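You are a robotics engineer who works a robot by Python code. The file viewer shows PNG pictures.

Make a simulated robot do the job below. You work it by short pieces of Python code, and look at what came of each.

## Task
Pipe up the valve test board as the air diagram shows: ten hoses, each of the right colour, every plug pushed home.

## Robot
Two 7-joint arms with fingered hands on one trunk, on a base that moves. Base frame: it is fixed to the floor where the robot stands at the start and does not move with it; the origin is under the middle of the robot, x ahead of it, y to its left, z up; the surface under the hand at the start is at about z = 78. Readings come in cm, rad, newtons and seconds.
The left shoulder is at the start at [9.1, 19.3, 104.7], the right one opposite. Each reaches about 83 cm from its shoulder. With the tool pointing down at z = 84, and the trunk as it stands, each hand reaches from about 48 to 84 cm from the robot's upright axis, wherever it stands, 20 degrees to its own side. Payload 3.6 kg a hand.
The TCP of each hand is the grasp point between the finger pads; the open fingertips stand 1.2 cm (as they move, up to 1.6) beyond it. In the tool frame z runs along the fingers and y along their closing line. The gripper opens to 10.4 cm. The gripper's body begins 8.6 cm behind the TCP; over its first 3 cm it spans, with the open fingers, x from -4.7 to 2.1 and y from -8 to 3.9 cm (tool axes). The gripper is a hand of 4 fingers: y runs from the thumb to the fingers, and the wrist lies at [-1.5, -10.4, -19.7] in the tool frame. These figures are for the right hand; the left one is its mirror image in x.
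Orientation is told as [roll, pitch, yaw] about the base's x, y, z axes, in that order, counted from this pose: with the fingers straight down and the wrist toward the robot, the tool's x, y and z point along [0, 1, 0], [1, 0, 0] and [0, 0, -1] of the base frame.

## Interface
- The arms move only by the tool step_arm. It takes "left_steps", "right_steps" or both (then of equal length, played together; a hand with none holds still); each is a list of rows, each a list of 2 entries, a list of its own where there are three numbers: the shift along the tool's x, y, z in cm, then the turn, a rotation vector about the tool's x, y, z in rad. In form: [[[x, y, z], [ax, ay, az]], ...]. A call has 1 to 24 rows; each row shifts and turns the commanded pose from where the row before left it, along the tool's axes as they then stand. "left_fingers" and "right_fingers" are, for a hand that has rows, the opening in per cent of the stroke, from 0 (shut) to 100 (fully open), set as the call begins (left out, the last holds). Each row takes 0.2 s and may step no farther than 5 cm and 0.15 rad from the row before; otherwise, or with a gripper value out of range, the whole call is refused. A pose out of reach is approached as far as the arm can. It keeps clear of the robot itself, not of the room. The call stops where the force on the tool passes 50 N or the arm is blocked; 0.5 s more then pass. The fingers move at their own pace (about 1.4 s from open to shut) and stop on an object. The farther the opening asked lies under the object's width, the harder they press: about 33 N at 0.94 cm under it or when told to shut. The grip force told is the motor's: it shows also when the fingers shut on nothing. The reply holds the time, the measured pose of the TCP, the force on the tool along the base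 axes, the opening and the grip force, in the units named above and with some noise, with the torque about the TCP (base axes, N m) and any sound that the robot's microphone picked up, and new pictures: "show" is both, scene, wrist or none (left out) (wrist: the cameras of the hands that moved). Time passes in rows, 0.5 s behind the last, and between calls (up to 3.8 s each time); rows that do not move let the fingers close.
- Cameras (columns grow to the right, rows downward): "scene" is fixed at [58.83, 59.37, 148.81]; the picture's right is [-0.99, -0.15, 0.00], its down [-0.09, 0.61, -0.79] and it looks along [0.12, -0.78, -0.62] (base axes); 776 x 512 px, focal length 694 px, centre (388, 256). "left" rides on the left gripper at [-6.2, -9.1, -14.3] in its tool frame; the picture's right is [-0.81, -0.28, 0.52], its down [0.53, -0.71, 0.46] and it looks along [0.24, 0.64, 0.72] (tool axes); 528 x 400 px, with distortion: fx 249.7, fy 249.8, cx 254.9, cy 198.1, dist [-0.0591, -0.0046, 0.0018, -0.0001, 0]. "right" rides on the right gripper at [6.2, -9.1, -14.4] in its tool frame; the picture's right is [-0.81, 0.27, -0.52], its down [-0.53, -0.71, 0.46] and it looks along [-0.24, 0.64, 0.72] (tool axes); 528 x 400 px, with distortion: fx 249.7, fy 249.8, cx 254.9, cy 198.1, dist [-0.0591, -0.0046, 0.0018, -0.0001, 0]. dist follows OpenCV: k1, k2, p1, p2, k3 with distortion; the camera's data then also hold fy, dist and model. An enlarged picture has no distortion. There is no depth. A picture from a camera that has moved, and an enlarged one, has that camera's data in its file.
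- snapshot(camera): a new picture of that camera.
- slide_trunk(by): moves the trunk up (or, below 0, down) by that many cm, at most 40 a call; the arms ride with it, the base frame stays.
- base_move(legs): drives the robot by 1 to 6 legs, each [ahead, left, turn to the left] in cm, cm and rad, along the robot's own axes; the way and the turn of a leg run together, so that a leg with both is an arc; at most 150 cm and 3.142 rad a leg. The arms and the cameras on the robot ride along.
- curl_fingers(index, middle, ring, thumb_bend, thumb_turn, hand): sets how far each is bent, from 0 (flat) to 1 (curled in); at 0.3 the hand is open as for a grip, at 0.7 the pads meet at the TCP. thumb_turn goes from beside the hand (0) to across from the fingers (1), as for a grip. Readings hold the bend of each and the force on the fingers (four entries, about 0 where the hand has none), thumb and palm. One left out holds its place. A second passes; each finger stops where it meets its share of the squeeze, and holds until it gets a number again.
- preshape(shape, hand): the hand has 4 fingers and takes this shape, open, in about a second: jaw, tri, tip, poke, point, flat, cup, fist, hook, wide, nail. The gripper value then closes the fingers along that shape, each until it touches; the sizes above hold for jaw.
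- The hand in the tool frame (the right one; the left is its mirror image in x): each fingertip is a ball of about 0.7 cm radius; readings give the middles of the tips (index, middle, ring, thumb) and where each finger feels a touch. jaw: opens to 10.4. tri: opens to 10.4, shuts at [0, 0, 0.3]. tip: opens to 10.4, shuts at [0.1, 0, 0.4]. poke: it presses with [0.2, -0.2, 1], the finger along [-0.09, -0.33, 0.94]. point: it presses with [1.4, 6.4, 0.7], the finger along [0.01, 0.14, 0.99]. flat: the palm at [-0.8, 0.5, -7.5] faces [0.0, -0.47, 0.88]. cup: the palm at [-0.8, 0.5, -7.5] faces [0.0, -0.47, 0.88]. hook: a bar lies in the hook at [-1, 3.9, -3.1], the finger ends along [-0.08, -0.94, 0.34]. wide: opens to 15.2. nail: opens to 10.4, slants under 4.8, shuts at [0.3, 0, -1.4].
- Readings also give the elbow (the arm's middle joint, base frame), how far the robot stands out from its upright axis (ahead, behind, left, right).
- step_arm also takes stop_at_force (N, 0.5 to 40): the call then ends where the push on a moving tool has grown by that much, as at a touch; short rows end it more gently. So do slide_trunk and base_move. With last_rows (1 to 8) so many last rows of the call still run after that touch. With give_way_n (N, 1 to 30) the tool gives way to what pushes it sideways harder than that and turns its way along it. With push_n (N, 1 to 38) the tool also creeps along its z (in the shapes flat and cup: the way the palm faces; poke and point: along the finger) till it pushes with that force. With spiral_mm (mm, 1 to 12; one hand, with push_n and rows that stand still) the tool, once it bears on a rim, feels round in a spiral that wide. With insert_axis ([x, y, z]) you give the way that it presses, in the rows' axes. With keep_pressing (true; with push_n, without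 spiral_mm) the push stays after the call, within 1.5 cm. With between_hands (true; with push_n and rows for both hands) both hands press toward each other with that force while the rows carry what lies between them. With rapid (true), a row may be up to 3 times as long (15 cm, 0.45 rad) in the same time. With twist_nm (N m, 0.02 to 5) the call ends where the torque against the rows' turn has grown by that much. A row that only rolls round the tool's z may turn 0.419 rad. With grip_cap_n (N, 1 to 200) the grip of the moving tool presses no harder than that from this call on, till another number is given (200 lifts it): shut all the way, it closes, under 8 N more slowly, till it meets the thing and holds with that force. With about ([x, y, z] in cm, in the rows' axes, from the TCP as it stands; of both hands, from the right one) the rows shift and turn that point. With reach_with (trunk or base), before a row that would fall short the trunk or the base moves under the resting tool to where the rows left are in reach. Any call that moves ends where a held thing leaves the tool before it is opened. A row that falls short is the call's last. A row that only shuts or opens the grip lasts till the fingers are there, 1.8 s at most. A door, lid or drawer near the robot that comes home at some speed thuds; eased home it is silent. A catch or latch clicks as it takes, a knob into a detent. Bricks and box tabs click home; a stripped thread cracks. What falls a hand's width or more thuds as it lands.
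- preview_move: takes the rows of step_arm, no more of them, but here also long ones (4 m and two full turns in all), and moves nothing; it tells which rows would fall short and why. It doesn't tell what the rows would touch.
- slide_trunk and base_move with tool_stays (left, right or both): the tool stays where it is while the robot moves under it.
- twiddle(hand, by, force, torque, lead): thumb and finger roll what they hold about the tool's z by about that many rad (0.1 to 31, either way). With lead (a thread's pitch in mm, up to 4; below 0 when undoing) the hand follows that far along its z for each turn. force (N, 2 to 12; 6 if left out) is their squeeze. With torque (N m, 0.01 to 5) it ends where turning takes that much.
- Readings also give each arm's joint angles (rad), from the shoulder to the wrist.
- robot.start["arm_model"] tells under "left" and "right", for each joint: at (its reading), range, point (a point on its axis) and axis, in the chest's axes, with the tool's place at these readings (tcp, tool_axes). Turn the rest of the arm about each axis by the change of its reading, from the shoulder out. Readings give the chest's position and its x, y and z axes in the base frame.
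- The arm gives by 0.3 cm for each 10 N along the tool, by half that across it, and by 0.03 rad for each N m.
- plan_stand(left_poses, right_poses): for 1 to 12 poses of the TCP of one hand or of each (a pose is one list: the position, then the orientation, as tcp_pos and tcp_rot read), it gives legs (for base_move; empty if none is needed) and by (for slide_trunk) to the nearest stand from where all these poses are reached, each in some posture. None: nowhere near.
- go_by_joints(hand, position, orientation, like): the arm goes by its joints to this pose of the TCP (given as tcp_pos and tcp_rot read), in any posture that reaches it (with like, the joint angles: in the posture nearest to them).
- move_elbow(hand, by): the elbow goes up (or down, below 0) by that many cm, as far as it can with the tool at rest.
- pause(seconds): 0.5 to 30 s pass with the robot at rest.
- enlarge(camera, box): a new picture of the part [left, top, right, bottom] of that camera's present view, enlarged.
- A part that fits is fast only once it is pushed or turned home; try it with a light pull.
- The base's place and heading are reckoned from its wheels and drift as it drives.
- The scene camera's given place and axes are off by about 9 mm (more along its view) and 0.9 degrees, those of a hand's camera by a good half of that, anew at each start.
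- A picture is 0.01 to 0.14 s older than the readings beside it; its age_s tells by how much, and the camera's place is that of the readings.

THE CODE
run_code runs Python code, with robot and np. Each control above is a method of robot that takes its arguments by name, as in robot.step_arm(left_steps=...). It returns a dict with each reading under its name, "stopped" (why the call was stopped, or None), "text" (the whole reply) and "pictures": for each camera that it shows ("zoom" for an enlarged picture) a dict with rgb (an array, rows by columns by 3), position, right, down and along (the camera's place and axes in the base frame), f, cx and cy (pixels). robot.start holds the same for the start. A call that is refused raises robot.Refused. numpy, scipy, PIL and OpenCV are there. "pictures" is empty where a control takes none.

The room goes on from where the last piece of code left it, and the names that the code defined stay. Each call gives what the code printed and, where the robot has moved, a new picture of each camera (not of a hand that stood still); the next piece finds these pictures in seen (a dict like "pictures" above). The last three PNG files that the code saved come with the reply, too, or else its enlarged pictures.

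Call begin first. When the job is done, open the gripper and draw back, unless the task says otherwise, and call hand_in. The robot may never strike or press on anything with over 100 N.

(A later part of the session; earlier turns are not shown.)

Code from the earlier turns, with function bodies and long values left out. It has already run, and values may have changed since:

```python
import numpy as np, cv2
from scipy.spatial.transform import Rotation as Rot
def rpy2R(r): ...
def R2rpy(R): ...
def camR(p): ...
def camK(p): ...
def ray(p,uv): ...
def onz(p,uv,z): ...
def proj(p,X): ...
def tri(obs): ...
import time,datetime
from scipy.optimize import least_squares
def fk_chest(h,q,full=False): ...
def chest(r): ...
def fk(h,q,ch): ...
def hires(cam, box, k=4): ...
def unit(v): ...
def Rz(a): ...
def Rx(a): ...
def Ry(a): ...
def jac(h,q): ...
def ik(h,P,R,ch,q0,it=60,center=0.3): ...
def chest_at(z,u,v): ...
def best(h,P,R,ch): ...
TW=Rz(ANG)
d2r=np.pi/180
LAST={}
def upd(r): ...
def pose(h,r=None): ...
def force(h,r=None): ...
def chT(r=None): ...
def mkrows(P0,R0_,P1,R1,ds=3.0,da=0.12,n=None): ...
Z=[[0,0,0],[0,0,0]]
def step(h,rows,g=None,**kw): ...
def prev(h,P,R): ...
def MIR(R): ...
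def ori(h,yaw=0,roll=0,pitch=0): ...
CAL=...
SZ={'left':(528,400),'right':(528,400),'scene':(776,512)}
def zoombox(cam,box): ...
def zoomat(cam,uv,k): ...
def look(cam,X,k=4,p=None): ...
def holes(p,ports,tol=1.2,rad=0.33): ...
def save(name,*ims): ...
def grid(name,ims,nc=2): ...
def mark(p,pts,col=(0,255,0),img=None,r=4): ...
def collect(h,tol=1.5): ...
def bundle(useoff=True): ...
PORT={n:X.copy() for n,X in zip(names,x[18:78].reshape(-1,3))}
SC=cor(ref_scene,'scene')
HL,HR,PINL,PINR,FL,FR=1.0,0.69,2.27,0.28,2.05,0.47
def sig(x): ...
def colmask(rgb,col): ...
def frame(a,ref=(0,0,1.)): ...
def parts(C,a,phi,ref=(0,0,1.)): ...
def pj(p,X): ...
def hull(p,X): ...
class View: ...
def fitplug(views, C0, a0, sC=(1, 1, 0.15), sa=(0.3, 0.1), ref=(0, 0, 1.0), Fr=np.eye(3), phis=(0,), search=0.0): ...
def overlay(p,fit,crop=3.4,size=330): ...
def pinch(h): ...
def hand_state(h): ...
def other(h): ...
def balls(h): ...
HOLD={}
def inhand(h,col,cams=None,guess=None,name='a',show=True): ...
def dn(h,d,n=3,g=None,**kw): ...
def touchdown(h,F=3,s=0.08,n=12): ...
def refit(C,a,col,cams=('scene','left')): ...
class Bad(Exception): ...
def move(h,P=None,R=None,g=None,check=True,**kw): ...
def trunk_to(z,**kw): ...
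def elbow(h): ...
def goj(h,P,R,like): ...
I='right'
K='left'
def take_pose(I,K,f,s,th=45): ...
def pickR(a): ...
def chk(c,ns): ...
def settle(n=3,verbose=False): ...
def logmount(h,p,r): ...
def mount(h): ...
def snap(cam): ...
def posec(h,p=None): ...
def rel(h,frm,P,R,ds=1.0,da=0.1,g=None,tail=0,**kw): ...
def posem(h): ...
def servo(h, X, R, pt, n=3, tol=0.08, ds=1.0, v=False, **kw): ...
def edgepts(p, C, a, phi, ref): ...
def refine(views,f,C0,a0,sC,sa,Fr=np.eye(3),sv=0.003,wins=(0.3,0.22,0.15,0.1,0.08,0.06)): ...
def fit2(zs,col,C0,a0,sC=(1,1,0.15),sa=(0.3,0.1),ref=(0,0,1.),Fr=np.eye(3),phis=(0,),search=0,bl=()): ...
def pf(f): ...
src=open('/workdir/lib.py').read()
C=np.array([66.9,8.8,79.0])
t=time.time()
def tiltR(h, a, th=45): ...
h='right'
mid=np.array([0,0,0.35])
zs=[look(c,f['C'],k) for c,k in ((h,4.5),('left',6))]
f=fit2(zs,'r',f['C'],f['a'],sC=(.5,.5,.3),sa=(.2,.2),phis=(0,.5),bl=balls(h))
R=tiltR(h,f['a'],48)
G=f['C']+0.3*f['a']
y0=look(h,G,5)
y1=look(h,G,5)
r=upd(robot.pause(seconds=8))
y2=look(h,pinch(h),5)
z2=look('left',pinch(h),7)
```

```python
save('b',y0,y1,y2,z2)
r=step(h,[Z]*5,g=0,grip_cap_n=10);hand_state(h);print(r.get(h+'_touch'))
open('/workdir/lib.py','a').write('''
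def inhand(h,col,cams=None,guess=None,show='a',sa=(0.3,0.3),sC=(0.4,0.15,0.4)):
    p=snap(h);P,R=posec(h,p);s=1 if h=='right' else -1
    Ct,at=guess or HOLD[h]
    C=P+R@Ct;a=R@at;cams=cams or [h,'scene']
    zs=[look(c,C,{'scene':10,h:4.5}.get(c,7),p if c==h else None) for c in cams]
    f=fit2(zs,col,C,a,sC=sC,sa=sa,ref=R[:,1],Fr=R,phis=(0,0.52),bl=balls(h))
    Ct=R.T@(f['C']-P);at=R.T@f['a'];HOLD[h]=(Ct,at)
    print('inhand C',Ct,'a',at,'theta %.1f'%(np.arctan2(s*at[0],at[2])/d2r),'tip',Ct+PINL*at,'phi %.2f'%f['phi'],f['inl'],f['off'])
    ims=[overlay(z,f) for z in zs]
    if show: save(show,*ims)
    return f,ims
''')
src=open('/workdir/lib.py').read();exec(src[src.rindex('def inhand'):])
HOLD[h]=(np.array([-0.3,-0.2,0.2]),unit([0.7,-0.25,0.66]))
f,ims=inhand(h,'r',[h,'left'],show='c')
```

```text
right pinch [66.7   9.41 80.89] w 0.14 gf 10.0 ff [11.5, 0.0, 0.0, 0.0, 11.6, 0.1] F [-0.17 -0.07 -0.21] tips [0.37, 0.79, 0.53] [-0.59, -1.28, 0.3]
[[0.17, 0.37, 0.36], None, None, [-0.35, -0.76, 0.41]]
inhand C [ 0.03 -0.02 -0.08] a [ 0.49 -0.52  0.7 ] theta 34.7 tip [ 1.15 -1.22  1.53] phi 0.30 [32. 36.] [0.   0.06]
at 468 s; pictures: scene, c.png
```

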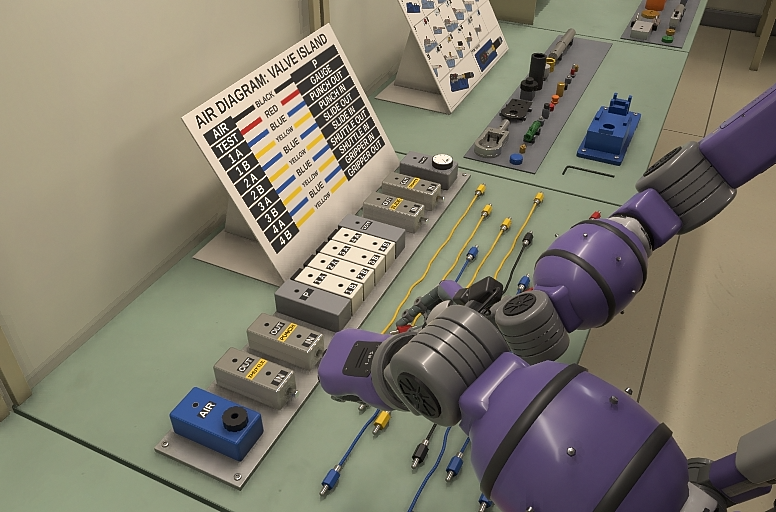

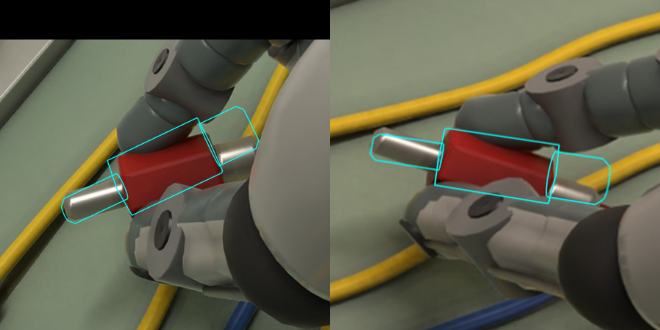

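```python
for cap in (5,2.5,8):
    r=step(h,[Z]*6,g=0,grip_cap_n=cap);hand_state(h);print(r.get(h+'_touch'),r[h+'_bend'])
y2=look(h,pinch(h),5);z2=look('left',pinch(h),7)
grid('a',[y0,y1,y2,z2],2)
```

```text
right pinch [66.74  9.4  80.85] w 0.08 gf 5.4 ff [6.7, 0.0, 0.0, 0.0, 6.9, 0.1] F [-0.17 -0.05  0.11] tips [0.13, 1.01, 0.48] [-0.35, -1.45, 0.48]
[[0.02, 0.56, 0.4], None, None, [-0.23, -0.8, 0.52]] [0.65, 1.0, 1.0, 0.69, 1.0]
right pinch [66.78  9.4  80.95] w 0.16 gf 2.5 ff [4.9, 0.0, 0.0, 0.0, 4.8, 0.1] F [-0.01 -0.09 -0.16] tips [0.13, 1.01, 0.48] [-0.15, -1.42, 0.41]
[[0.13, 0.52, 0.38], None, None, [-0.22, -0.84, 0.43]] [0.65, 0.97, 0.99, 0.69, 1.0]
right pinch [66.77  9.36 80.88] w 0.08 gf 7.9 ff [9.6, 0.1, 0.0, 0.1, 9.6, 0.1] F [ 0.13  0.15 -0.19] tips [0.13, 0.91, 0.54] [-0.3, -1.26, 0.39]
[[0.06, 0.51, 0.4], None, None, [-0.33, -0.75, 0.49]] [0.65, 1.0, 1.0, 0.69, 1.0]
at 473 s; pictures: scene, a.png
```

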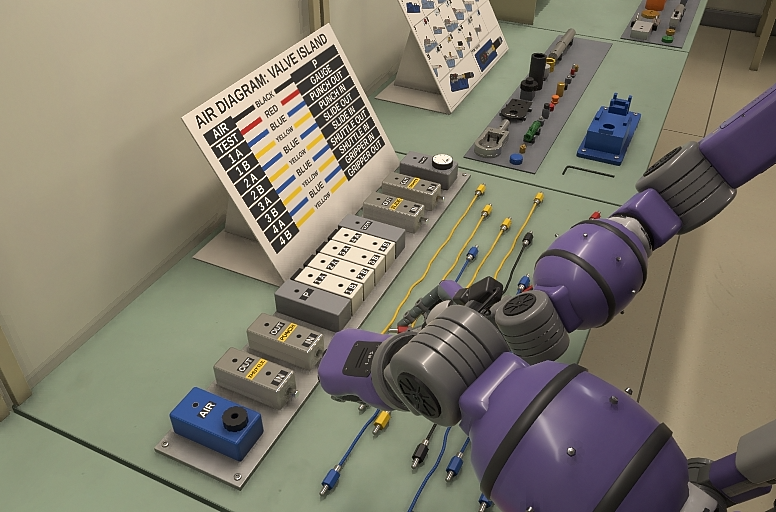

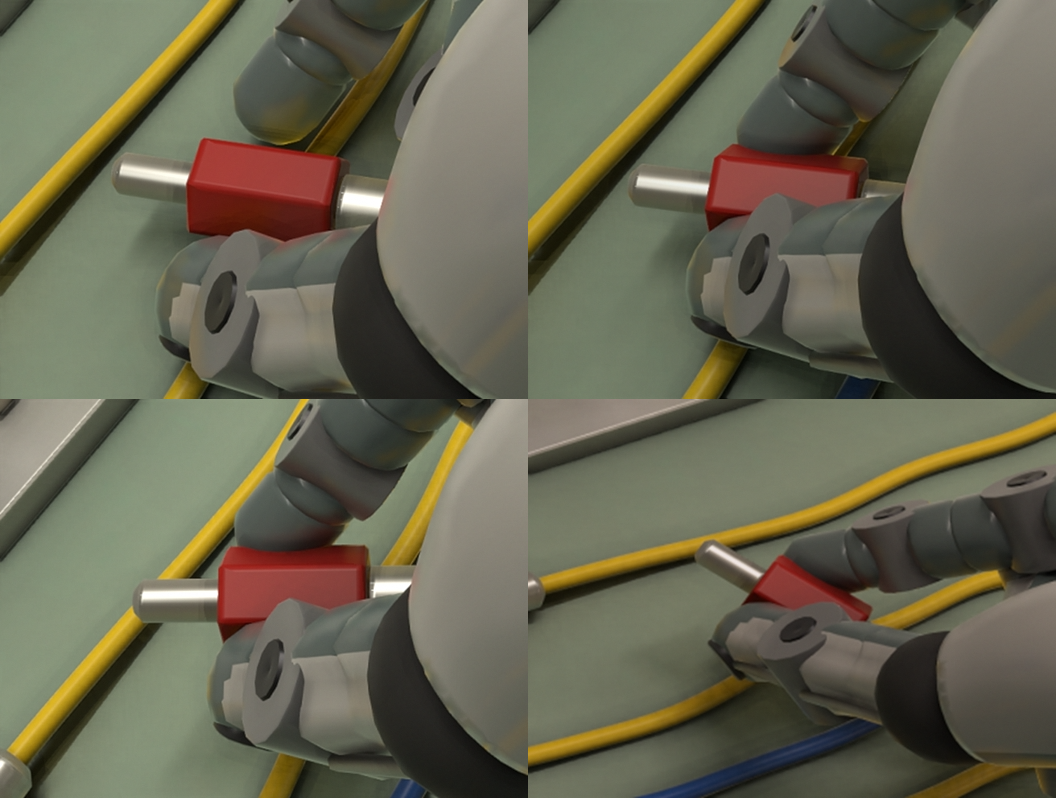

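```python
r=step(h,[Z]*3,g=0,grip_cap_n=3);r=step(h,[Z]*3,g=0,grip_cap_n=6);hand_state(h)
move(h,pose(h)[0]+[0,-2,6],None,ds=1.5)
move(h,(66,2,89),ori(h,-10,15,0),ds=1.5,da=0.1);hand_state(h)
move(h,(67,-3,90),ori(h,40,-25,0),ds=1.5,da=0.1);hand_state(h)
move(h,(70,-7,89),ori(h,80,-48,0),ds=1.5,da=0.1);hand_state(h)
move('left',(66,16,92),ori('left',10,40,0))
HOLD[h]=(np.array([-0.2,-0.15,0.2]),unit([0.74,-0.1,0.66]))
f,ims=inhand(h,'r',[h,'left'])
```

```text
right pinch [66.76  9.4  80.87] w 0.06 gf 5.8 ff [7.9, 0.1, 0.1, 0.0, 7.9, 0.1] F [ 0.06  0.19 -0.23] tips [0.22, 0.93, 0.54] [-0.4, -1.36, 0.41]
right at [66.6   7.11 87.21] err 0.07 0.003 F [ 0.21 -0.35 -0.1 ] elb [ 38.75 -15.12 102.12] q [ 1.09 -0.03 -1.38  1.33 -0.28 -1.72  2.78]
right at [66.12  1.94 89.06] err 0.14 0.010 F [-1.23  0.25  0.  ] elb [ 43.01 -29.3  110.56] q [ 1.4   0.43 -1.46  1.69  0.44 -1.23  1.66]
right pinch [65.91  2.02 88.58] w 0.06 gf 6.1 ff [8.0, 0.0, 0.0, 0.0, 8.0, 0.0] F [-1.23  0.25  0.  ] tips [0.22, 0.93, 0.54] [-0.4, -1.36, 0.41]
right at [66.82 -2.94 89.86] err 0.24 0.006 F [-0.99 -0.51 -0.3 ] elb [ 45.51 -30.51 117.5 ] q [ 1.69  0.47 -1.81  1.75  0.51 -1.08  0.82]
right pinch [66.83 -3.3  89.47] w 0.06 gf 6.5 ff [8.0, 0.0, 0.1, 0.0, 8.0, 0.0] F [-0.99 -0.51 -0.3 ] tips [0.22, 0.93, 0.54] [-0.4, -1.36, 0.41]
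right at [69.93 -6.95 89.03] err 0.09 0.004 F [ 0.8   0.45 -0.5 ] elb [ 42.3  -36.72 117.85] q [ 1.68  0.69 -1.97  1.73 -0.02 -0.48  0.5 ]
right pinch [70.3  -7.23 88.78] w 0.06 gf 5.4 ff [8.0, 0.0, 0.0, 0.0, 8.0, 0.0] F [ 0.8   0.45 -0.5 ] tips [0.22, 0.93, 0.54] [-0.4, -1.36, 0.41]
left at [66.24 16.04 92.17] err 0.29 0.006 F [0.17 0.47 0.1 ] elb [ 30.04  37.37 103.08] q [ 0.8   0.65 -0.39  1.54  1.3  -1.02  0.24]
inhand C [-0.25 -0.19  0.05] a [ 0.7  -0.1   0.71] theta 44.4 tip [ 1.35 -0.41  1.68] phi -0.06 [36. 14.] [0.   0.02]
at 486 s; pictures: scene, right, left, a.png
```

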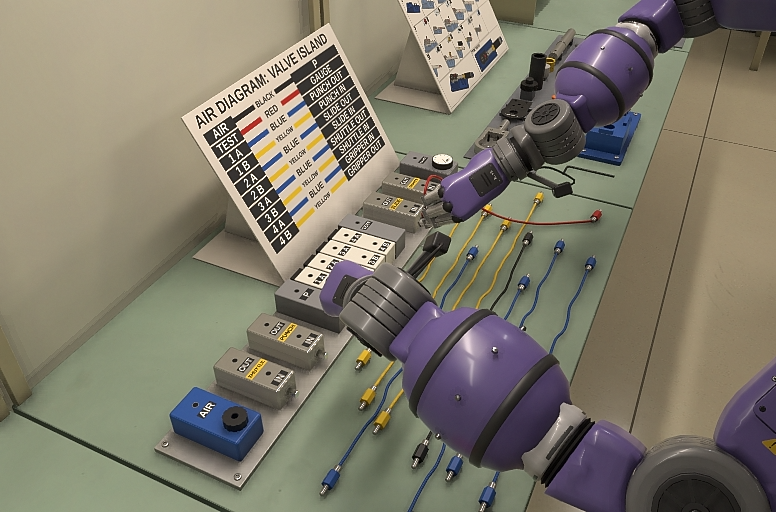

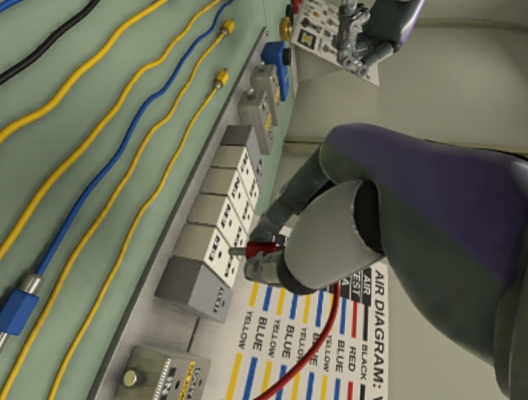

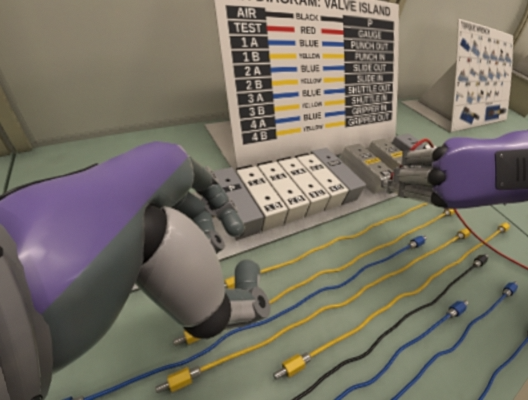

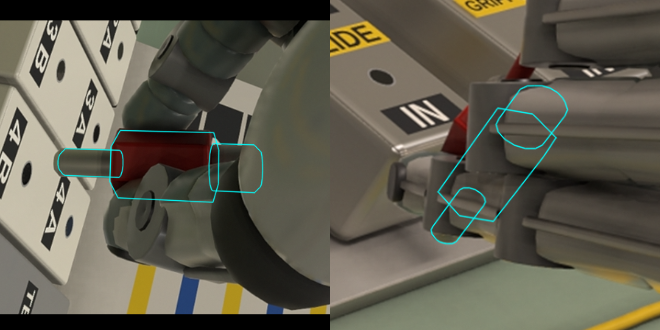

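```python
def insR(h,yaw):
    # tool orientation that points the held pin straight down, leaning as ori(h,yaw,-45)
    R=ori(h,yaw,-45,0);a=R@HOLD[h][1];d=np.array([0,0,-1.]);ax=np.cross(a,d)
    return Rot.from_rotvec(unit(ax)*np.arccos(np.clip(a@d,-1,1))).as_matrix()@R
def tipT(h): return HOLD[h][0]+PINL*HOLD[h][1]
trunk_to(116,tool_stays='both')
R=insR(h,85);Pt=PORT['TEST']
move(h,Pt+[0,0,4]-R@tipT(h),R,ds=1.5);hand_state(h)
servo(h,Pt+[0,0,1.2],R,tipT(h),n=2,tol=0.12)
move('left',(68,14,94),ori('left',100,-55,0))
f,ims=inhand(h,'r',[h,'scene','left'],show=None)
zs=[look(c,Pt+[0,0,1.5],k) for c,k in ((h,4),('left',7))]
save('a',*ims);save('b',*zs)
```

```text
trunk [17.26, -5.16, 115.77] None
right at [82.96 -8.8  88.83] err 0.32 0.005 F [-0.51 -0.05 -0.1 ] elb [ 48.05 -32.73 117.4 ] q [ 2.26  0.53 -2.29  1.34  0.58  0.1   0.32]
right pinch [83.25 -9.04 88.51] w 0.18 gf 5.8 ff [8.5, 0.0, 0.0, 0.1, 8.4, 0.0] F [-0.51 -0.05 -0.1 ] tips [0.14, 0.87, 0.48] [-0.17, -1.36, 0.39]
left at [68.05 14.02 94.11] err 0.12 0.004 F [ 0.02 -0.41  0.2 ] elb [32.22 42.84 98.08] q [ 1.06  0.89 -0.52  2.02  1.33 -0.85 -1.44]
inhand C [-0.36 -0.11  0.28] a [ 0.77 -0.17  0.62] theta 51.3 tip [ 1.41 -0.5   1.69] phi 0.03 [40. 22. 24.] [0.   0.02 0.32]
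at 497 s; pictures: scene, right, left, a.png, b.png
```

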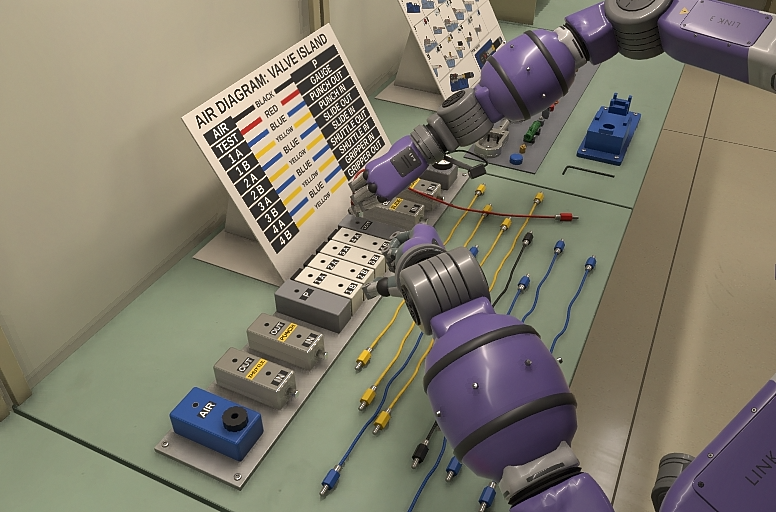

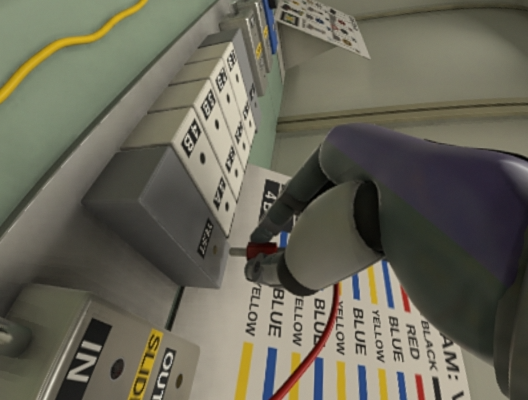

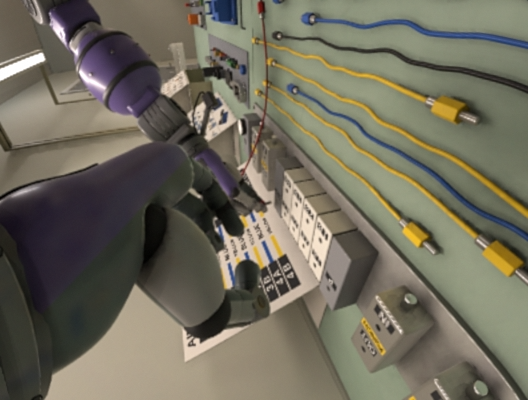

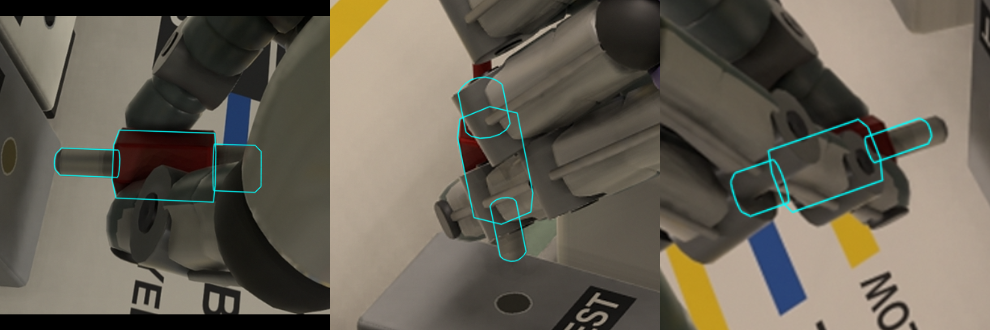

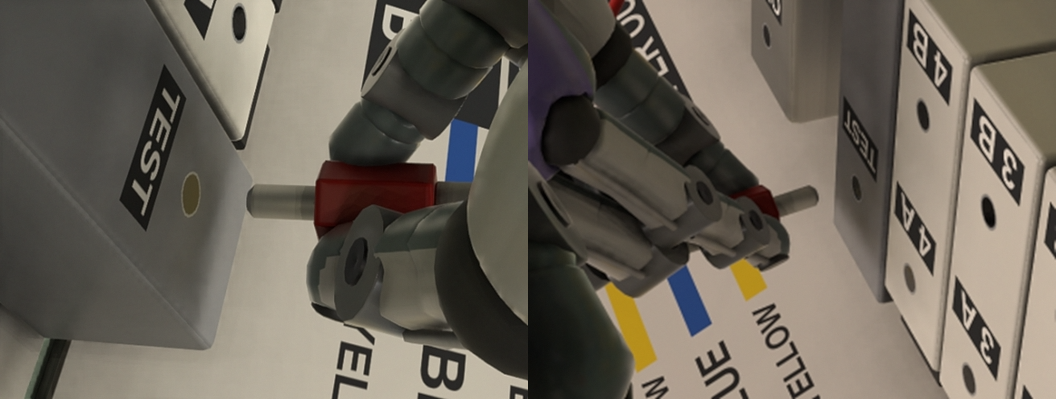

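```python
open('/workdir/lib.py','a').write('''
def reg(z,tol=0.7):
    o=holes(z,PORT,tol)
    if not o: return z,None
    e=np.median([v-proj(z,PORT[k]) for k,v in o.items()],0)
    return dict(z,cx=z['cx']+e[0],cy=z['cy']+e[1]),e/z['f']
def overport(h,col,n,cams,show='a'):
    # plug pose in the ports' frame and in the tool
    p=snap(h);P,R=posec(h,p);Ct,at=HOLD[h];C=P+R@Ct;a=R@at;zs=[];es=[]
    for c in cams:
        z,e=reg(look(c,(C+PORT[n])/2,{'scene':9,h:3.6}.get(c,5.5),p if c==h else None));zs.append(z);es.append(e)
    f=fit2(zs,col,C,a,sC=(0.4,0.15,0.4),sa=(0.15,0.12),ref=R[:,1],Fr=R,phis=(0,0.52),bl=balls(h))
    f['tip']=f['C']+PINL*f['a']
    # own-camera shift tells the error of the tool pose
    dP=np.zeros(3)
    if es[0] is not None: dP=-(es[0][0]*p['right']+es[0][1]*p['down'])*((PORT[n]-p['position'])@p['along'])
    P=P+dP;f['frm']=(P,R)
    HOLD[h]=(R.T@(f['C']-P),R.T@f['a'])
    print('tip-port',f['tip']-PORT[n],'a',f['a'],'inl',f['inl'],'off',f['off'],'reg',[e is not None for e in es],'dP',dP,'HOLD',*HOLD[h])
    ims=[]
    for z in zs:
        im=z['rgb'].copy();L=pj(z,PORT[n]+np.array([[0,0,0],[0,0,5.]]));cv2.line(im,tuple(np.round(L[0]*16).astype(int)),tuple(np.round(L[1]*16).astype(int)),(0,255,0),1,cv2.LINE_AA,4)
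        ims.append(overlay(dict(z,rgb=im),f,crop=4.0))
    if show: save(show,*ims)
    return f,ims
def align(h,f,n,dz,kr=1.0,**kw):
    P,R=f['frm'];d=np.array([0,0,-1.]);ax=np.cross(f['a'],d)
    Rn=Rot.from_rotvec(kr*ax).as_matrix()@R
    return rel(h,(P,R),PORT[n]+[0,0,dz]-Rn@tipT(h),Rn,ds=0.5,da=0.05,**kw)
''')
src=open('/workdir/lib.py').read();exec(src[src.rindex('def reg('):])
f,i1=overport(h,'r','TEST',[h,'scene','left'],None)
align(h,f,'TEST',0.8)
f,i2=overport(h,'r','TEST',[h,'scene','left'],None)
grid('a',i1+i2,3)
```

```text
tip-port [-0.02 -0.09  1.13] a [-0.13 -0.06 -0.99] inl [41. 23. 25.] off [0.   0.02 0.05] reg [True, True, True] dP [-0.02  0.01 -0.04] HOLD [-0.36 -0.12  0.25] [ 0.77 -0.17  0.61]
tip-port [ 0.01 -0.07  0.61] a [ 0.   -0.01 -1.  ] inl [40. 22. 29.] off [0.   0.01 0.04] reg [True, True, True] dP [ 0.09 -0.16 -0.26] HOLD [-0.36 -0.1   0.22] [ 0.76 -0.18  0.62]
at 498 s; pictures: scene, right, a.png
```

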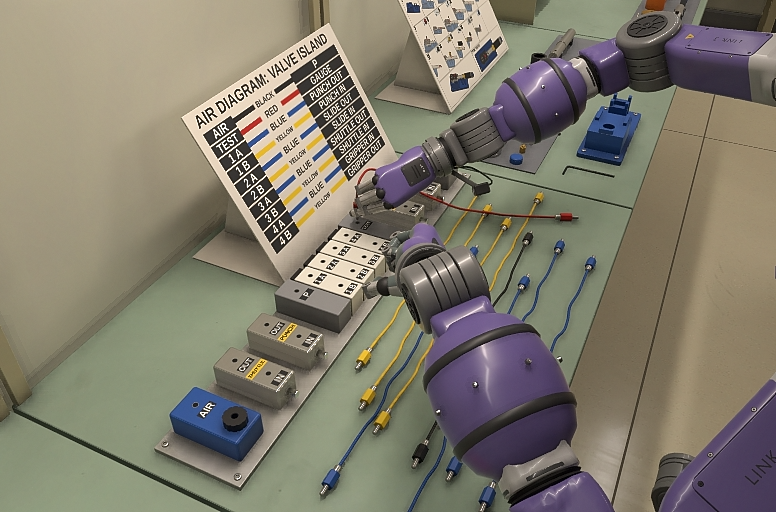

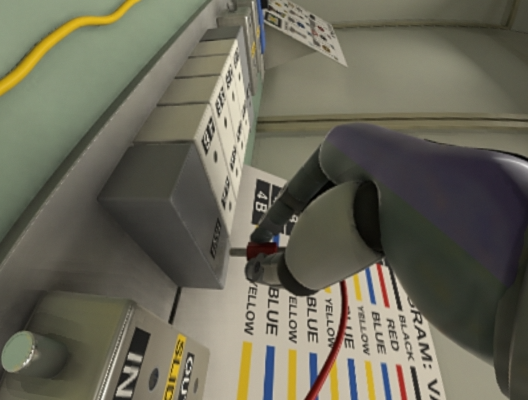

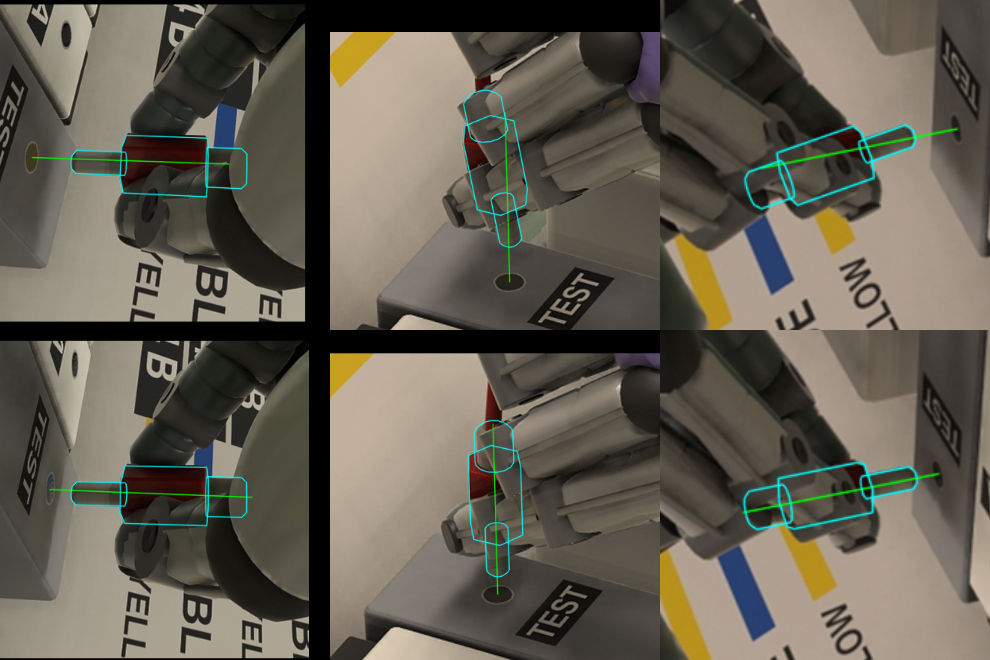

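```python
def snd(r): return [l for l in r['text'].split('\n') if any(w in l for w in ('sound','click','heard','thud','snap'))]
align(h,f,'TEST',0.3)
z0=pose(h)[0][2]
for i in range(14):
    r=dn(h,(0,0,-0.15),2);F=force(h)
    print(i,'dz %.2f'%(pose(h)[0][2]-z0),pinch(h)-PORT['TEST'],F,r[h+'_finger forces'],r.get(h+'_touch')[0],snd(r))
    if F[2]>6: break
f,i2=overport(h,'r','TEST',[h,'scene','left'],'a')
```

```text
0 dz -0.05 [0.05 0.07 2.21] [-0.33  0.06 -0.1 ] [8.1, 0.1, 0.0, 0.1, 8.1, 0.0] [-0.01, 0.48, 0.42] []
1 dz -0.13 [-0.13  0.12  2.13] [ 0.13 -0.09  0.35] [8.2, 0.0, 0.0, 0.0, 8.0, 0.0] [0.02, 0.51, 0.4] []
2 dz -0.24 [-0.07  0.22  2.02] [ 0.1   0.04 -0.33] [8.2, 0.0, 0.0, 0.0, 8.1, 0.1] [0.01, 0.47, 0.36] []
3 dz -0.40 [-0.05  0.22  1.93] [ 0.26 -0.59 -0.06] [8.0, 0.0, 0.0, 0.1, 8.2, 0.1] [0.01, 0.53, 0.44] []
4 dz -0.53 [-0.1   0.14  1.78] [-0.27 -0.89  1.03] [7.8, 0.0, 0.1, 0.1, 8.7, 0.0] [0.02, 0.38, 0.4] []
5 dz -0.69 [-0.08  0.09  1.62] [-0.22 -0.65  2.32] [7.8, 0.0, 0.0, 0.0, 8.7, 0.0] [-0.06, 0.42, 0.4] []
6 dz -0.78 [-0.03  0.18  1.51] [-0.36 -0.01  3.93] [8.1, 0.0, 0.0, 0.0, 8.7, 0.0] [0.03, 0.49, 0.35] []
7 dz -1.10 [0.04 0.11 1.21] [-0.48 -0.11  3.81] [8.6, 0.0, 0.0, 0.1, 9.2, 0.0] [0.07, 0.44, 0.42] []
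8 dz -1.03 [0.16 0.12 1.28] [-0.34 -0.91  5.49] [8.3, 0.0, 0.0, 0.0, 9.6, 0.0] [0.02, 0.5, 0.36] []
9 dz -1.03 [0.18 0.13 1.23] [-0.45 -0.55  5.99] [8.2, 0.0, 0.1, 0.0, 9.6, 0.0] [-0.07, 0.46, 0.41] []
10 dz -1.19 [0.03 0.06 1.07] [ 0.02 -2.52  7.93] [7.7, 0.1, 0.0, 0.1, 10.2, 0.0] [0.01, 0.49, 0.39] []
tip-port [ 0.03 -0.01 -0.77] a [ 0.01 -0.05 -1.  ] inl [30. 19. 23.] off [0.   0.01 0.01] reg [True, True, True] dP [ 0.03 -0.04 -0.04] HOLD [-0.47 -0.04  0.21] [ 0.76 -0.23  0.61]
at 506 s; pictures: scene, right, a.png
```

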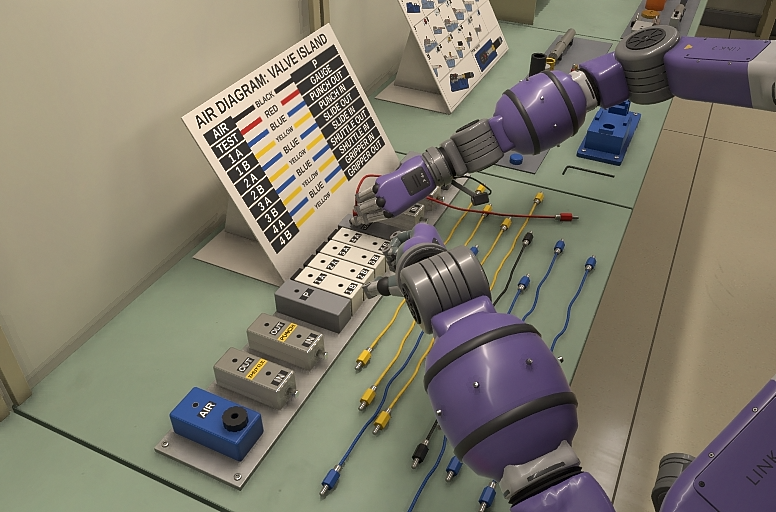

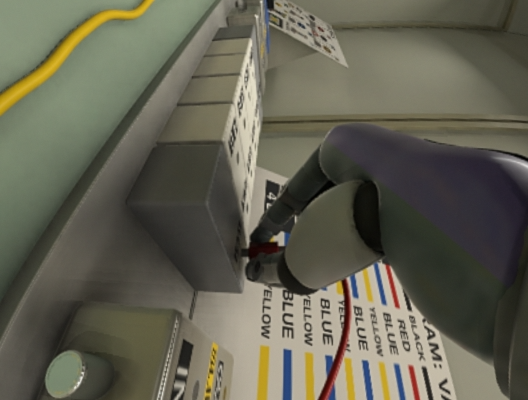

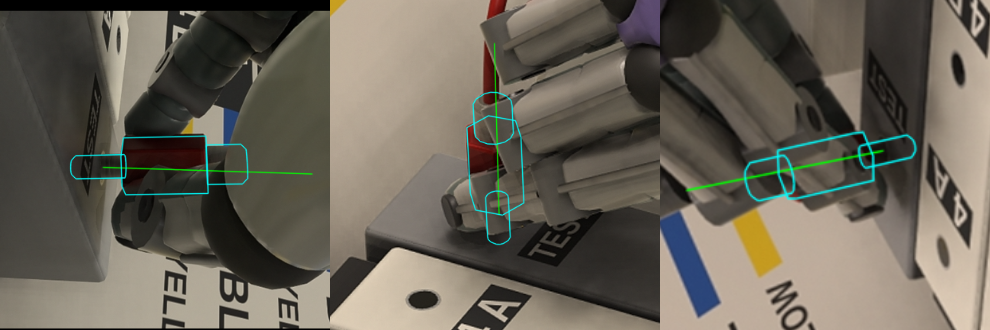

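```python
dn(h,(0,0,0.15),1)
step(h,[Z]*2,g=17);hand_state(h)
R=pose(h)[1]
servo(h,PORT['TEST']+[0,0,0.53+1.5],R,mid,n=2,ds=0.4);hand_state(h)
y0=look(h,PORT['TEST']+[0,0,1],4)
r=step(h,[Z]*6,g=0,grip_cap_n=10);hand_state(h);print(r.get(h+'_touch'))
z0=pose(h)[0][2]
for i in range(12):
    r=dn(h,(0,0,-0.15),2);F=force(h)
    print(i,'dz %.2f'%(pose(h)[0][2]-z0),pinch(h)-PORT['TEST'],F,r[h+'_finger forces'],r.get(h+'_touch')[0],snd(r))
    if F[2]>16: break
y1=look(h,PORT['TEST']+[0,0,1],4);z1=look('left',PORT['TEST']+[0,0,1],8)
save('a',y0,y1,z1)
```

```text
right pinch [83.43 -8.86 83.94] w 2.06 gf 0.1 ff [0.1, 0.0, 0.0, 0.0, 0.0, 0.0] F [-0.22 -0.08  0.44] tips [-0.09, 1.66, 0.45] [0.08, -1.65, 0.32]
right pinch [83.39 -9.11 84.38] w 1.95 gf 0.0 ff [0.1, 0.0, 0.0, 0.0, 0.1, 0.0] F [-0.18  0.26  0.1 ] tips [0.0, 1.62, 0.38] [0.08, -1.65, 0.32]
right pinch [83.37 -9.11 84.37] w 1.0 gf 10.2 ff [9.6, 0.0, 0.1, 0.1, 8.9, 0.1] F [0.27 0.51 0.64] tips [0.18, 1.18, 0.44] [-0.01, -1.2, 0.25]
[[0.13, 0.69, 0.34], None, None, [0.07, -0.61, 0.29]]
0 dz -0.04 [-0.01  0.14  1.71] [-0.07  0.66  3.4 ] [9.6, 0.0, 0.0, 0.0, 9.2, 0.0] [0.03, 0.73, 0.4] []
1 dz -0.04 [-0.02  0.15  1.71] [0.03 0.1  3.78] [9.2, 0.0, 0.0, 0.1, 9.1, 0.0] [0.13, 0.73, 0.45] []
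2 dz -0.14 [-0.02  0.08  1.63] [0.03 0.68 6.49] [9.7, 0.0, 0.1, 0.1, 9.3, 0.0] [0.07, 0.71, 0.4] []
3 dz -0.17 [-0.08  0.07  1.6 ] [0.15 0.77 7.64] [9.3, 0.1, 0.0, 0.0, 9.0, 0.0] [0.14, 0.66, 0.38] []
4 dz -0.23 [-0.19  0.14  1.59] [-0.09  0.18  9.73] [9.4, 0.0, 0.0, 0.0, 10.0, 0.0] [0.15, 0.69, 0.37] []
5 dz -0.26 [-0.24  0.14  1.56] [ 0.82 -0.05 10.09] [9.5, 0.0, 0.1, 0.0, 9.8, 0.0] [0.07, 0.71, 0.4] []
6 dz -0.56 [-0.08  0.06  1.15] [ 0.03 -0.09 10.75] [9.6, 0.1, 0.0, 0.0, 9.7, 0.0] [0.17, 0.76, 0.47] ['heard: snap']
7 dz -0.72 [-0.14  0.13  0.99] [-0.3  -0.54  9.83] [9.6, 0.0, 0.0, 0.0, 10.0, 0.0] [0.1, 0.71, 0.36] []
8 dz -0.73 [-0.14  0.27  0.98] [ 0.25 -1.43 11.81] [9.4, 0.0, 0.0, 0.0, 9.7, 0.0] [0.1, 0.74, 0.42] []
9 dz -0.86 [-0.13  0.08  0.85] [ 1.4  -0.45 12.75] [9.4, 0.1, 0.0, 0.0, 10.3, 0.0] [0.06, 0.77, 0.47] []
10 dz -1.00 [-0.12  0.24  0.79] [ 0.8  -0.96 14.34] [9.5, 0.0, 0.1, 0.0, 12.3, 0.0] [0.09, 0.7, 0.39] []
11 dz -1.03 [-0.06  0.22  0.82] [-1.07 -0.86 15.49] [9.6, 0.1, 0.1, 0.0, 13.6, 0.0] [0.11, 0.65, 0.42] []
at 521 s; pictures: scene, right, a.png
```

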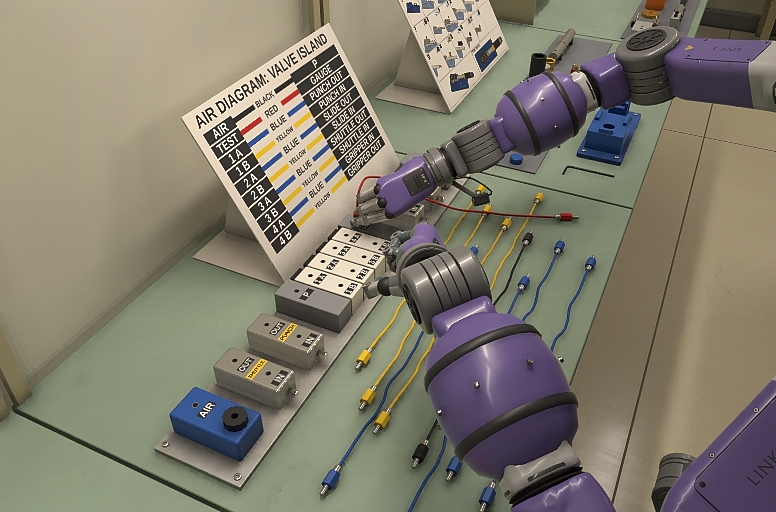

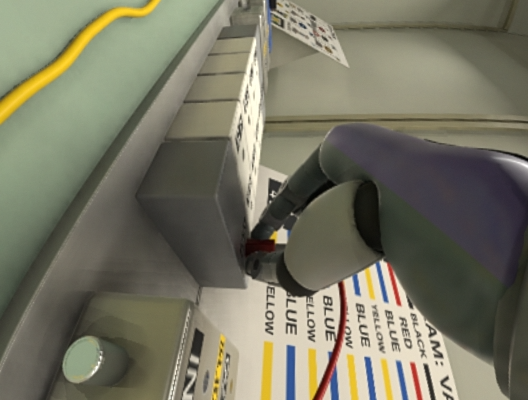

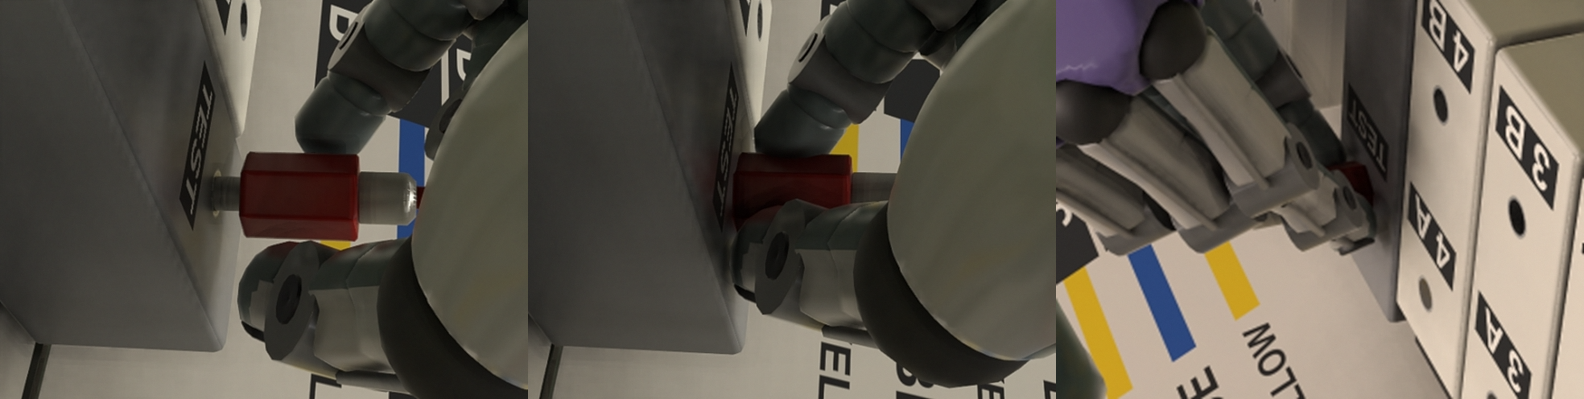

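```python
for i in range(14):
    r=dn(h,(0,0,0.12),2);F=force(h)
    if F[2]<-2.5: break
print(i,F,pinch(h)-PORT['TEST'],snd(r))
step(h,[Z]*2,g=18)
P,R=pose(h)
move(h,P+[-1,0,1.0],R,quiet=True)
move(h,P+[-6,0,4],R,ds=1.5)
y1=look(h,PORT['TEST']+[0,0,1],4);z1=look('left',PORT['TEST']+[0,0,1],8);z2=look('scene',PORT['TEST']+[0,0,1],9)
save('a',y1,z1,z2)
```

```text
13 [ 1.07  0.75 -2.3 ] [-0.21  0.    1.18] []
right at [76.71 -9.46 88.42] err 0.27 0.002 F [0.1  0.03 0.6 ] elb [ 42.08 -40.51 108.89] q [ 1.85  0.86 -1.73  1.7   0.39 -0.15  0.05]
at 536 s; pictures: scene, right, a.png
```

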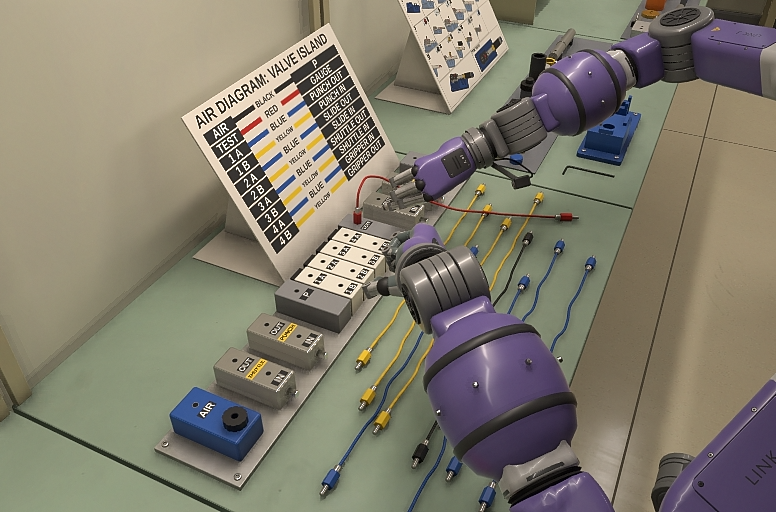

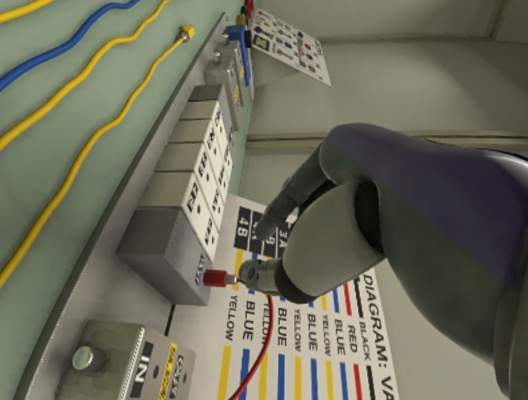

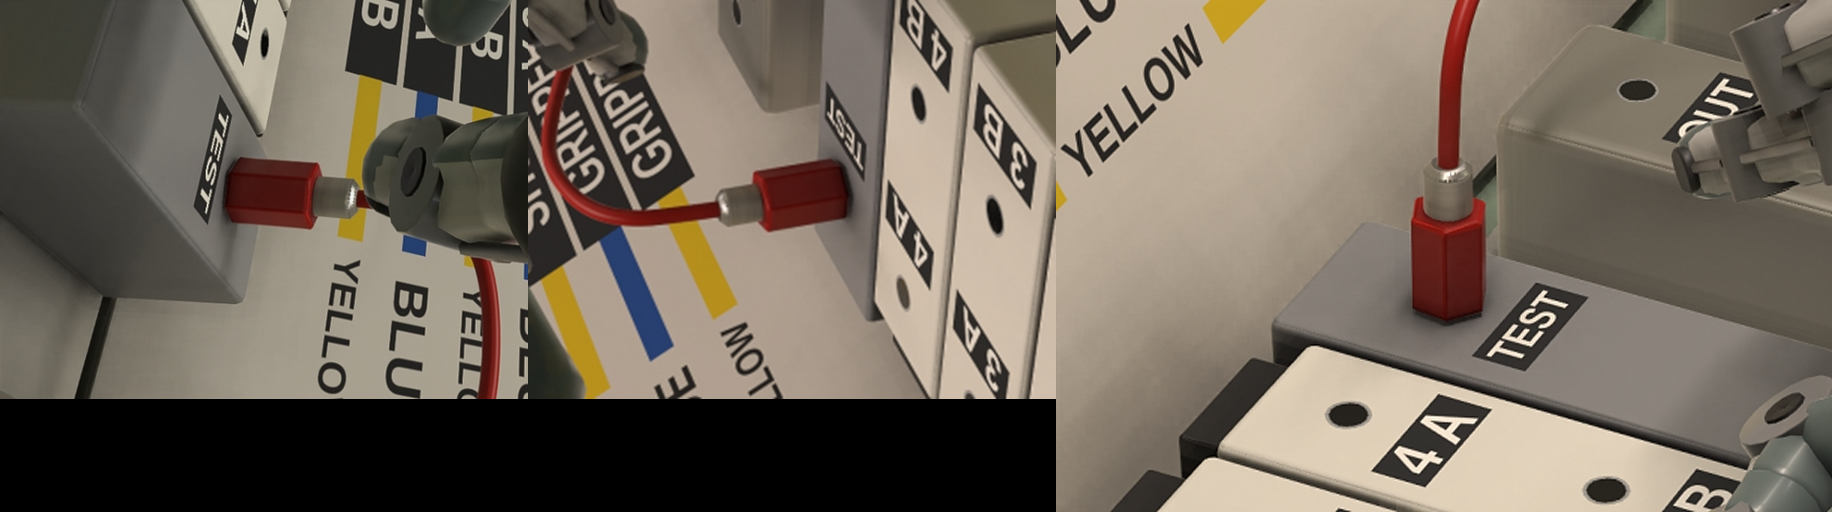

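```python
open('/workdir/lib.py','a').write('''
# ---- frame that survives base moves: X_table = TW.T @ X_base + T0
TW0=Rz(-0.297)
try: T0
except NameError: T0=np.zeros(3)
def pose(h,r=None):
    r=r or LAST
    return TW.T@np.array(r[h+'_tcp_pos'])+T0,TW.T@rpy2R(r[h+'_tcp_rot'])
def chT(r=None):
    c=chest(r or LAST);return TW.T@c[0]+T0,TW.T@c[1]
def elbow(h): return TW.T@np.array(LAST[h+'_elbow'])+T0
def basepos(): b=LAST['robot x, y, heading'];return (TW.T@np.array([b[0],b[1],0])+T0)[:2],b[2]-np.arctan2(TW[1,0],TW[0,0])
def cor(p,cam,cal=None):
    c=CAL[cam] if cal is None else cal
    R=camR(p);u_,s_,vt=np.linalg.svd(R);R=u_@vt
    W,t=(TW0,0) if cam=='scene' else (TW,T0)
    pos=W.T@(np.array(p['position'])+R@c[:3])+t;R=W.T@R@cv2.Rodrigues(np.array(c[3:6]))[0]
    q=dict(p);q.update(position=pos,right=R[:,0],down=R[:,1],along=R[:,2],raw={k:v for k,v in p.items() if k!='rgb'},cam=cam)
    return q
def posec(h,p=None):
    p=(p or snap(h))['raw'];t,M=mount(h);u,s,v=np.linalg.svd(camR(p));R=u@v@M.T
    return TW.T@(np.array(p['position'])-R@t)+T0,TW.T@R
def goj(h,P,R,like):
    r=upd(robot.go_by_joints(hand=h,position=(TW@(np.array(P,float)-T0)).tolist(),orientation=R2rpy(TW@R).tolist(),like=[float(x) for x in like]))
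    print('goj',r['stopped'],np.array(r[h+'_joint angles']),elbow(h))
    if r['stopped']: raise Bad(r['stopped'])
try: USED
except NameError: USED={}
def freeports(): return {n:X for n,X in PORT.items() if n not in USED}
def sightings(cams=('left','right'),tol=1.5):
    ob=[];FP=freeports()
    for h in cams:
        p=snap(h);W,H=SZ[h];done=set()
        for n,X in FP.items():
            d=X-p['position']
            if n in done or unit(d)@p['along']<0.62: continue
            uv=proj(p,X)
            if not(15<uv[0]<W-15 and 15<uv[1]<H-15): continue
            z=look(h,X,2.5,p);o=holes(z,FP,tol);done|=set(o)|{n}
            if o: ob.append((h,z,o))
    return ob
def register(obs):
    # obs: list of sightings() results, all taken with the present frame
    global TW,T0
    groups=[[o for o in ob if o[0]==h] for ob in obs for h in ('left','right')];groups=[g for g in groups if g];c0=np.array([70,0,0.])
    def res(x):
        out=[]
        for i,g in enumerate(groups):
            for h,z,o in g:
                X=(np.array([PORT[n] for n in o])-c0-[x[0],x[1],0])@Rz(x[2])+c0
                out.append((((pj(z,X)-np.array(list(o.values())))/z['f']+x[3+2*i:5+2*i])/0.002).ravel())
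        return np.r_[np.concatenate(out),x[3:]/0.0007]
    s=least_squares(res,np.zeros(3+2*len(groups)),loss='soft_l1');x=s.x
    T0=Rz(x[2])@(T0-c0)+c0+[x[0],x[1],0];TW=TW@Rz(x[2]).T
    print('register',np.round(x[:3],4),'rms %.2f'%np.sqrt(np.mean(s.fun**2)),'n',[sum(len(o[2]) for o in g) for g in groups],'view offs',np.round(x[3:]*1000,1),'base',basepos())
''')
src=open('/workdir/lib.py').read();exec(src[src.rindex('# ---- frame that'):])
USED['TEST']='r'
move('left',(62,20,102),ori('left',30,0,0))
move('right',(66,-6,100),ori('right',70,-30,0))
move('right',(60,-20,104),ori('right',10,10,0))
register([sightings()])
X=onz(SC,(566,217),78.6);print(X)
save('a',look('scene',X,6),look('right',X,3))
```

```text
left at [ 61.94  19.79 102.08] err 0.23 0.002 F [ 0.13 -1.11 -0.1 ] elb [ 38.05  41.95 103.02] q [ 1.41  0.82 -0.41  2.08  1.18 -1.69  0.29]
right at [ 66.1   -6.09 100.18] err 0.22 0.006 F [-0.2   0.67 -0.2 ] elb [ 43.1  -39.1  121.67] q [ 2.42  0.8  -1.85  2.09  1.15 -0.83  0.13]
right at [ 60.24 -19.82 103.85] err 0.33 0.011 F [-1.01  0.21 -0.3 ] elb [ 31.54 -47.98 119.46] q [ 2.5   1.27 -1.76  2.19  1.43 -1.1   0.89]
register [-0.06  0.03  0.  ] rms 0.36 n [35, 33] view offs [ 0.5  0.7 -0.1  0.2] base (array([12.28,  0.19]), np.float64(0.009547956608728703))
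[ 53.3  -31.97  78.6 ]
at 544 s; pictures: scene, right, left, a.png
```

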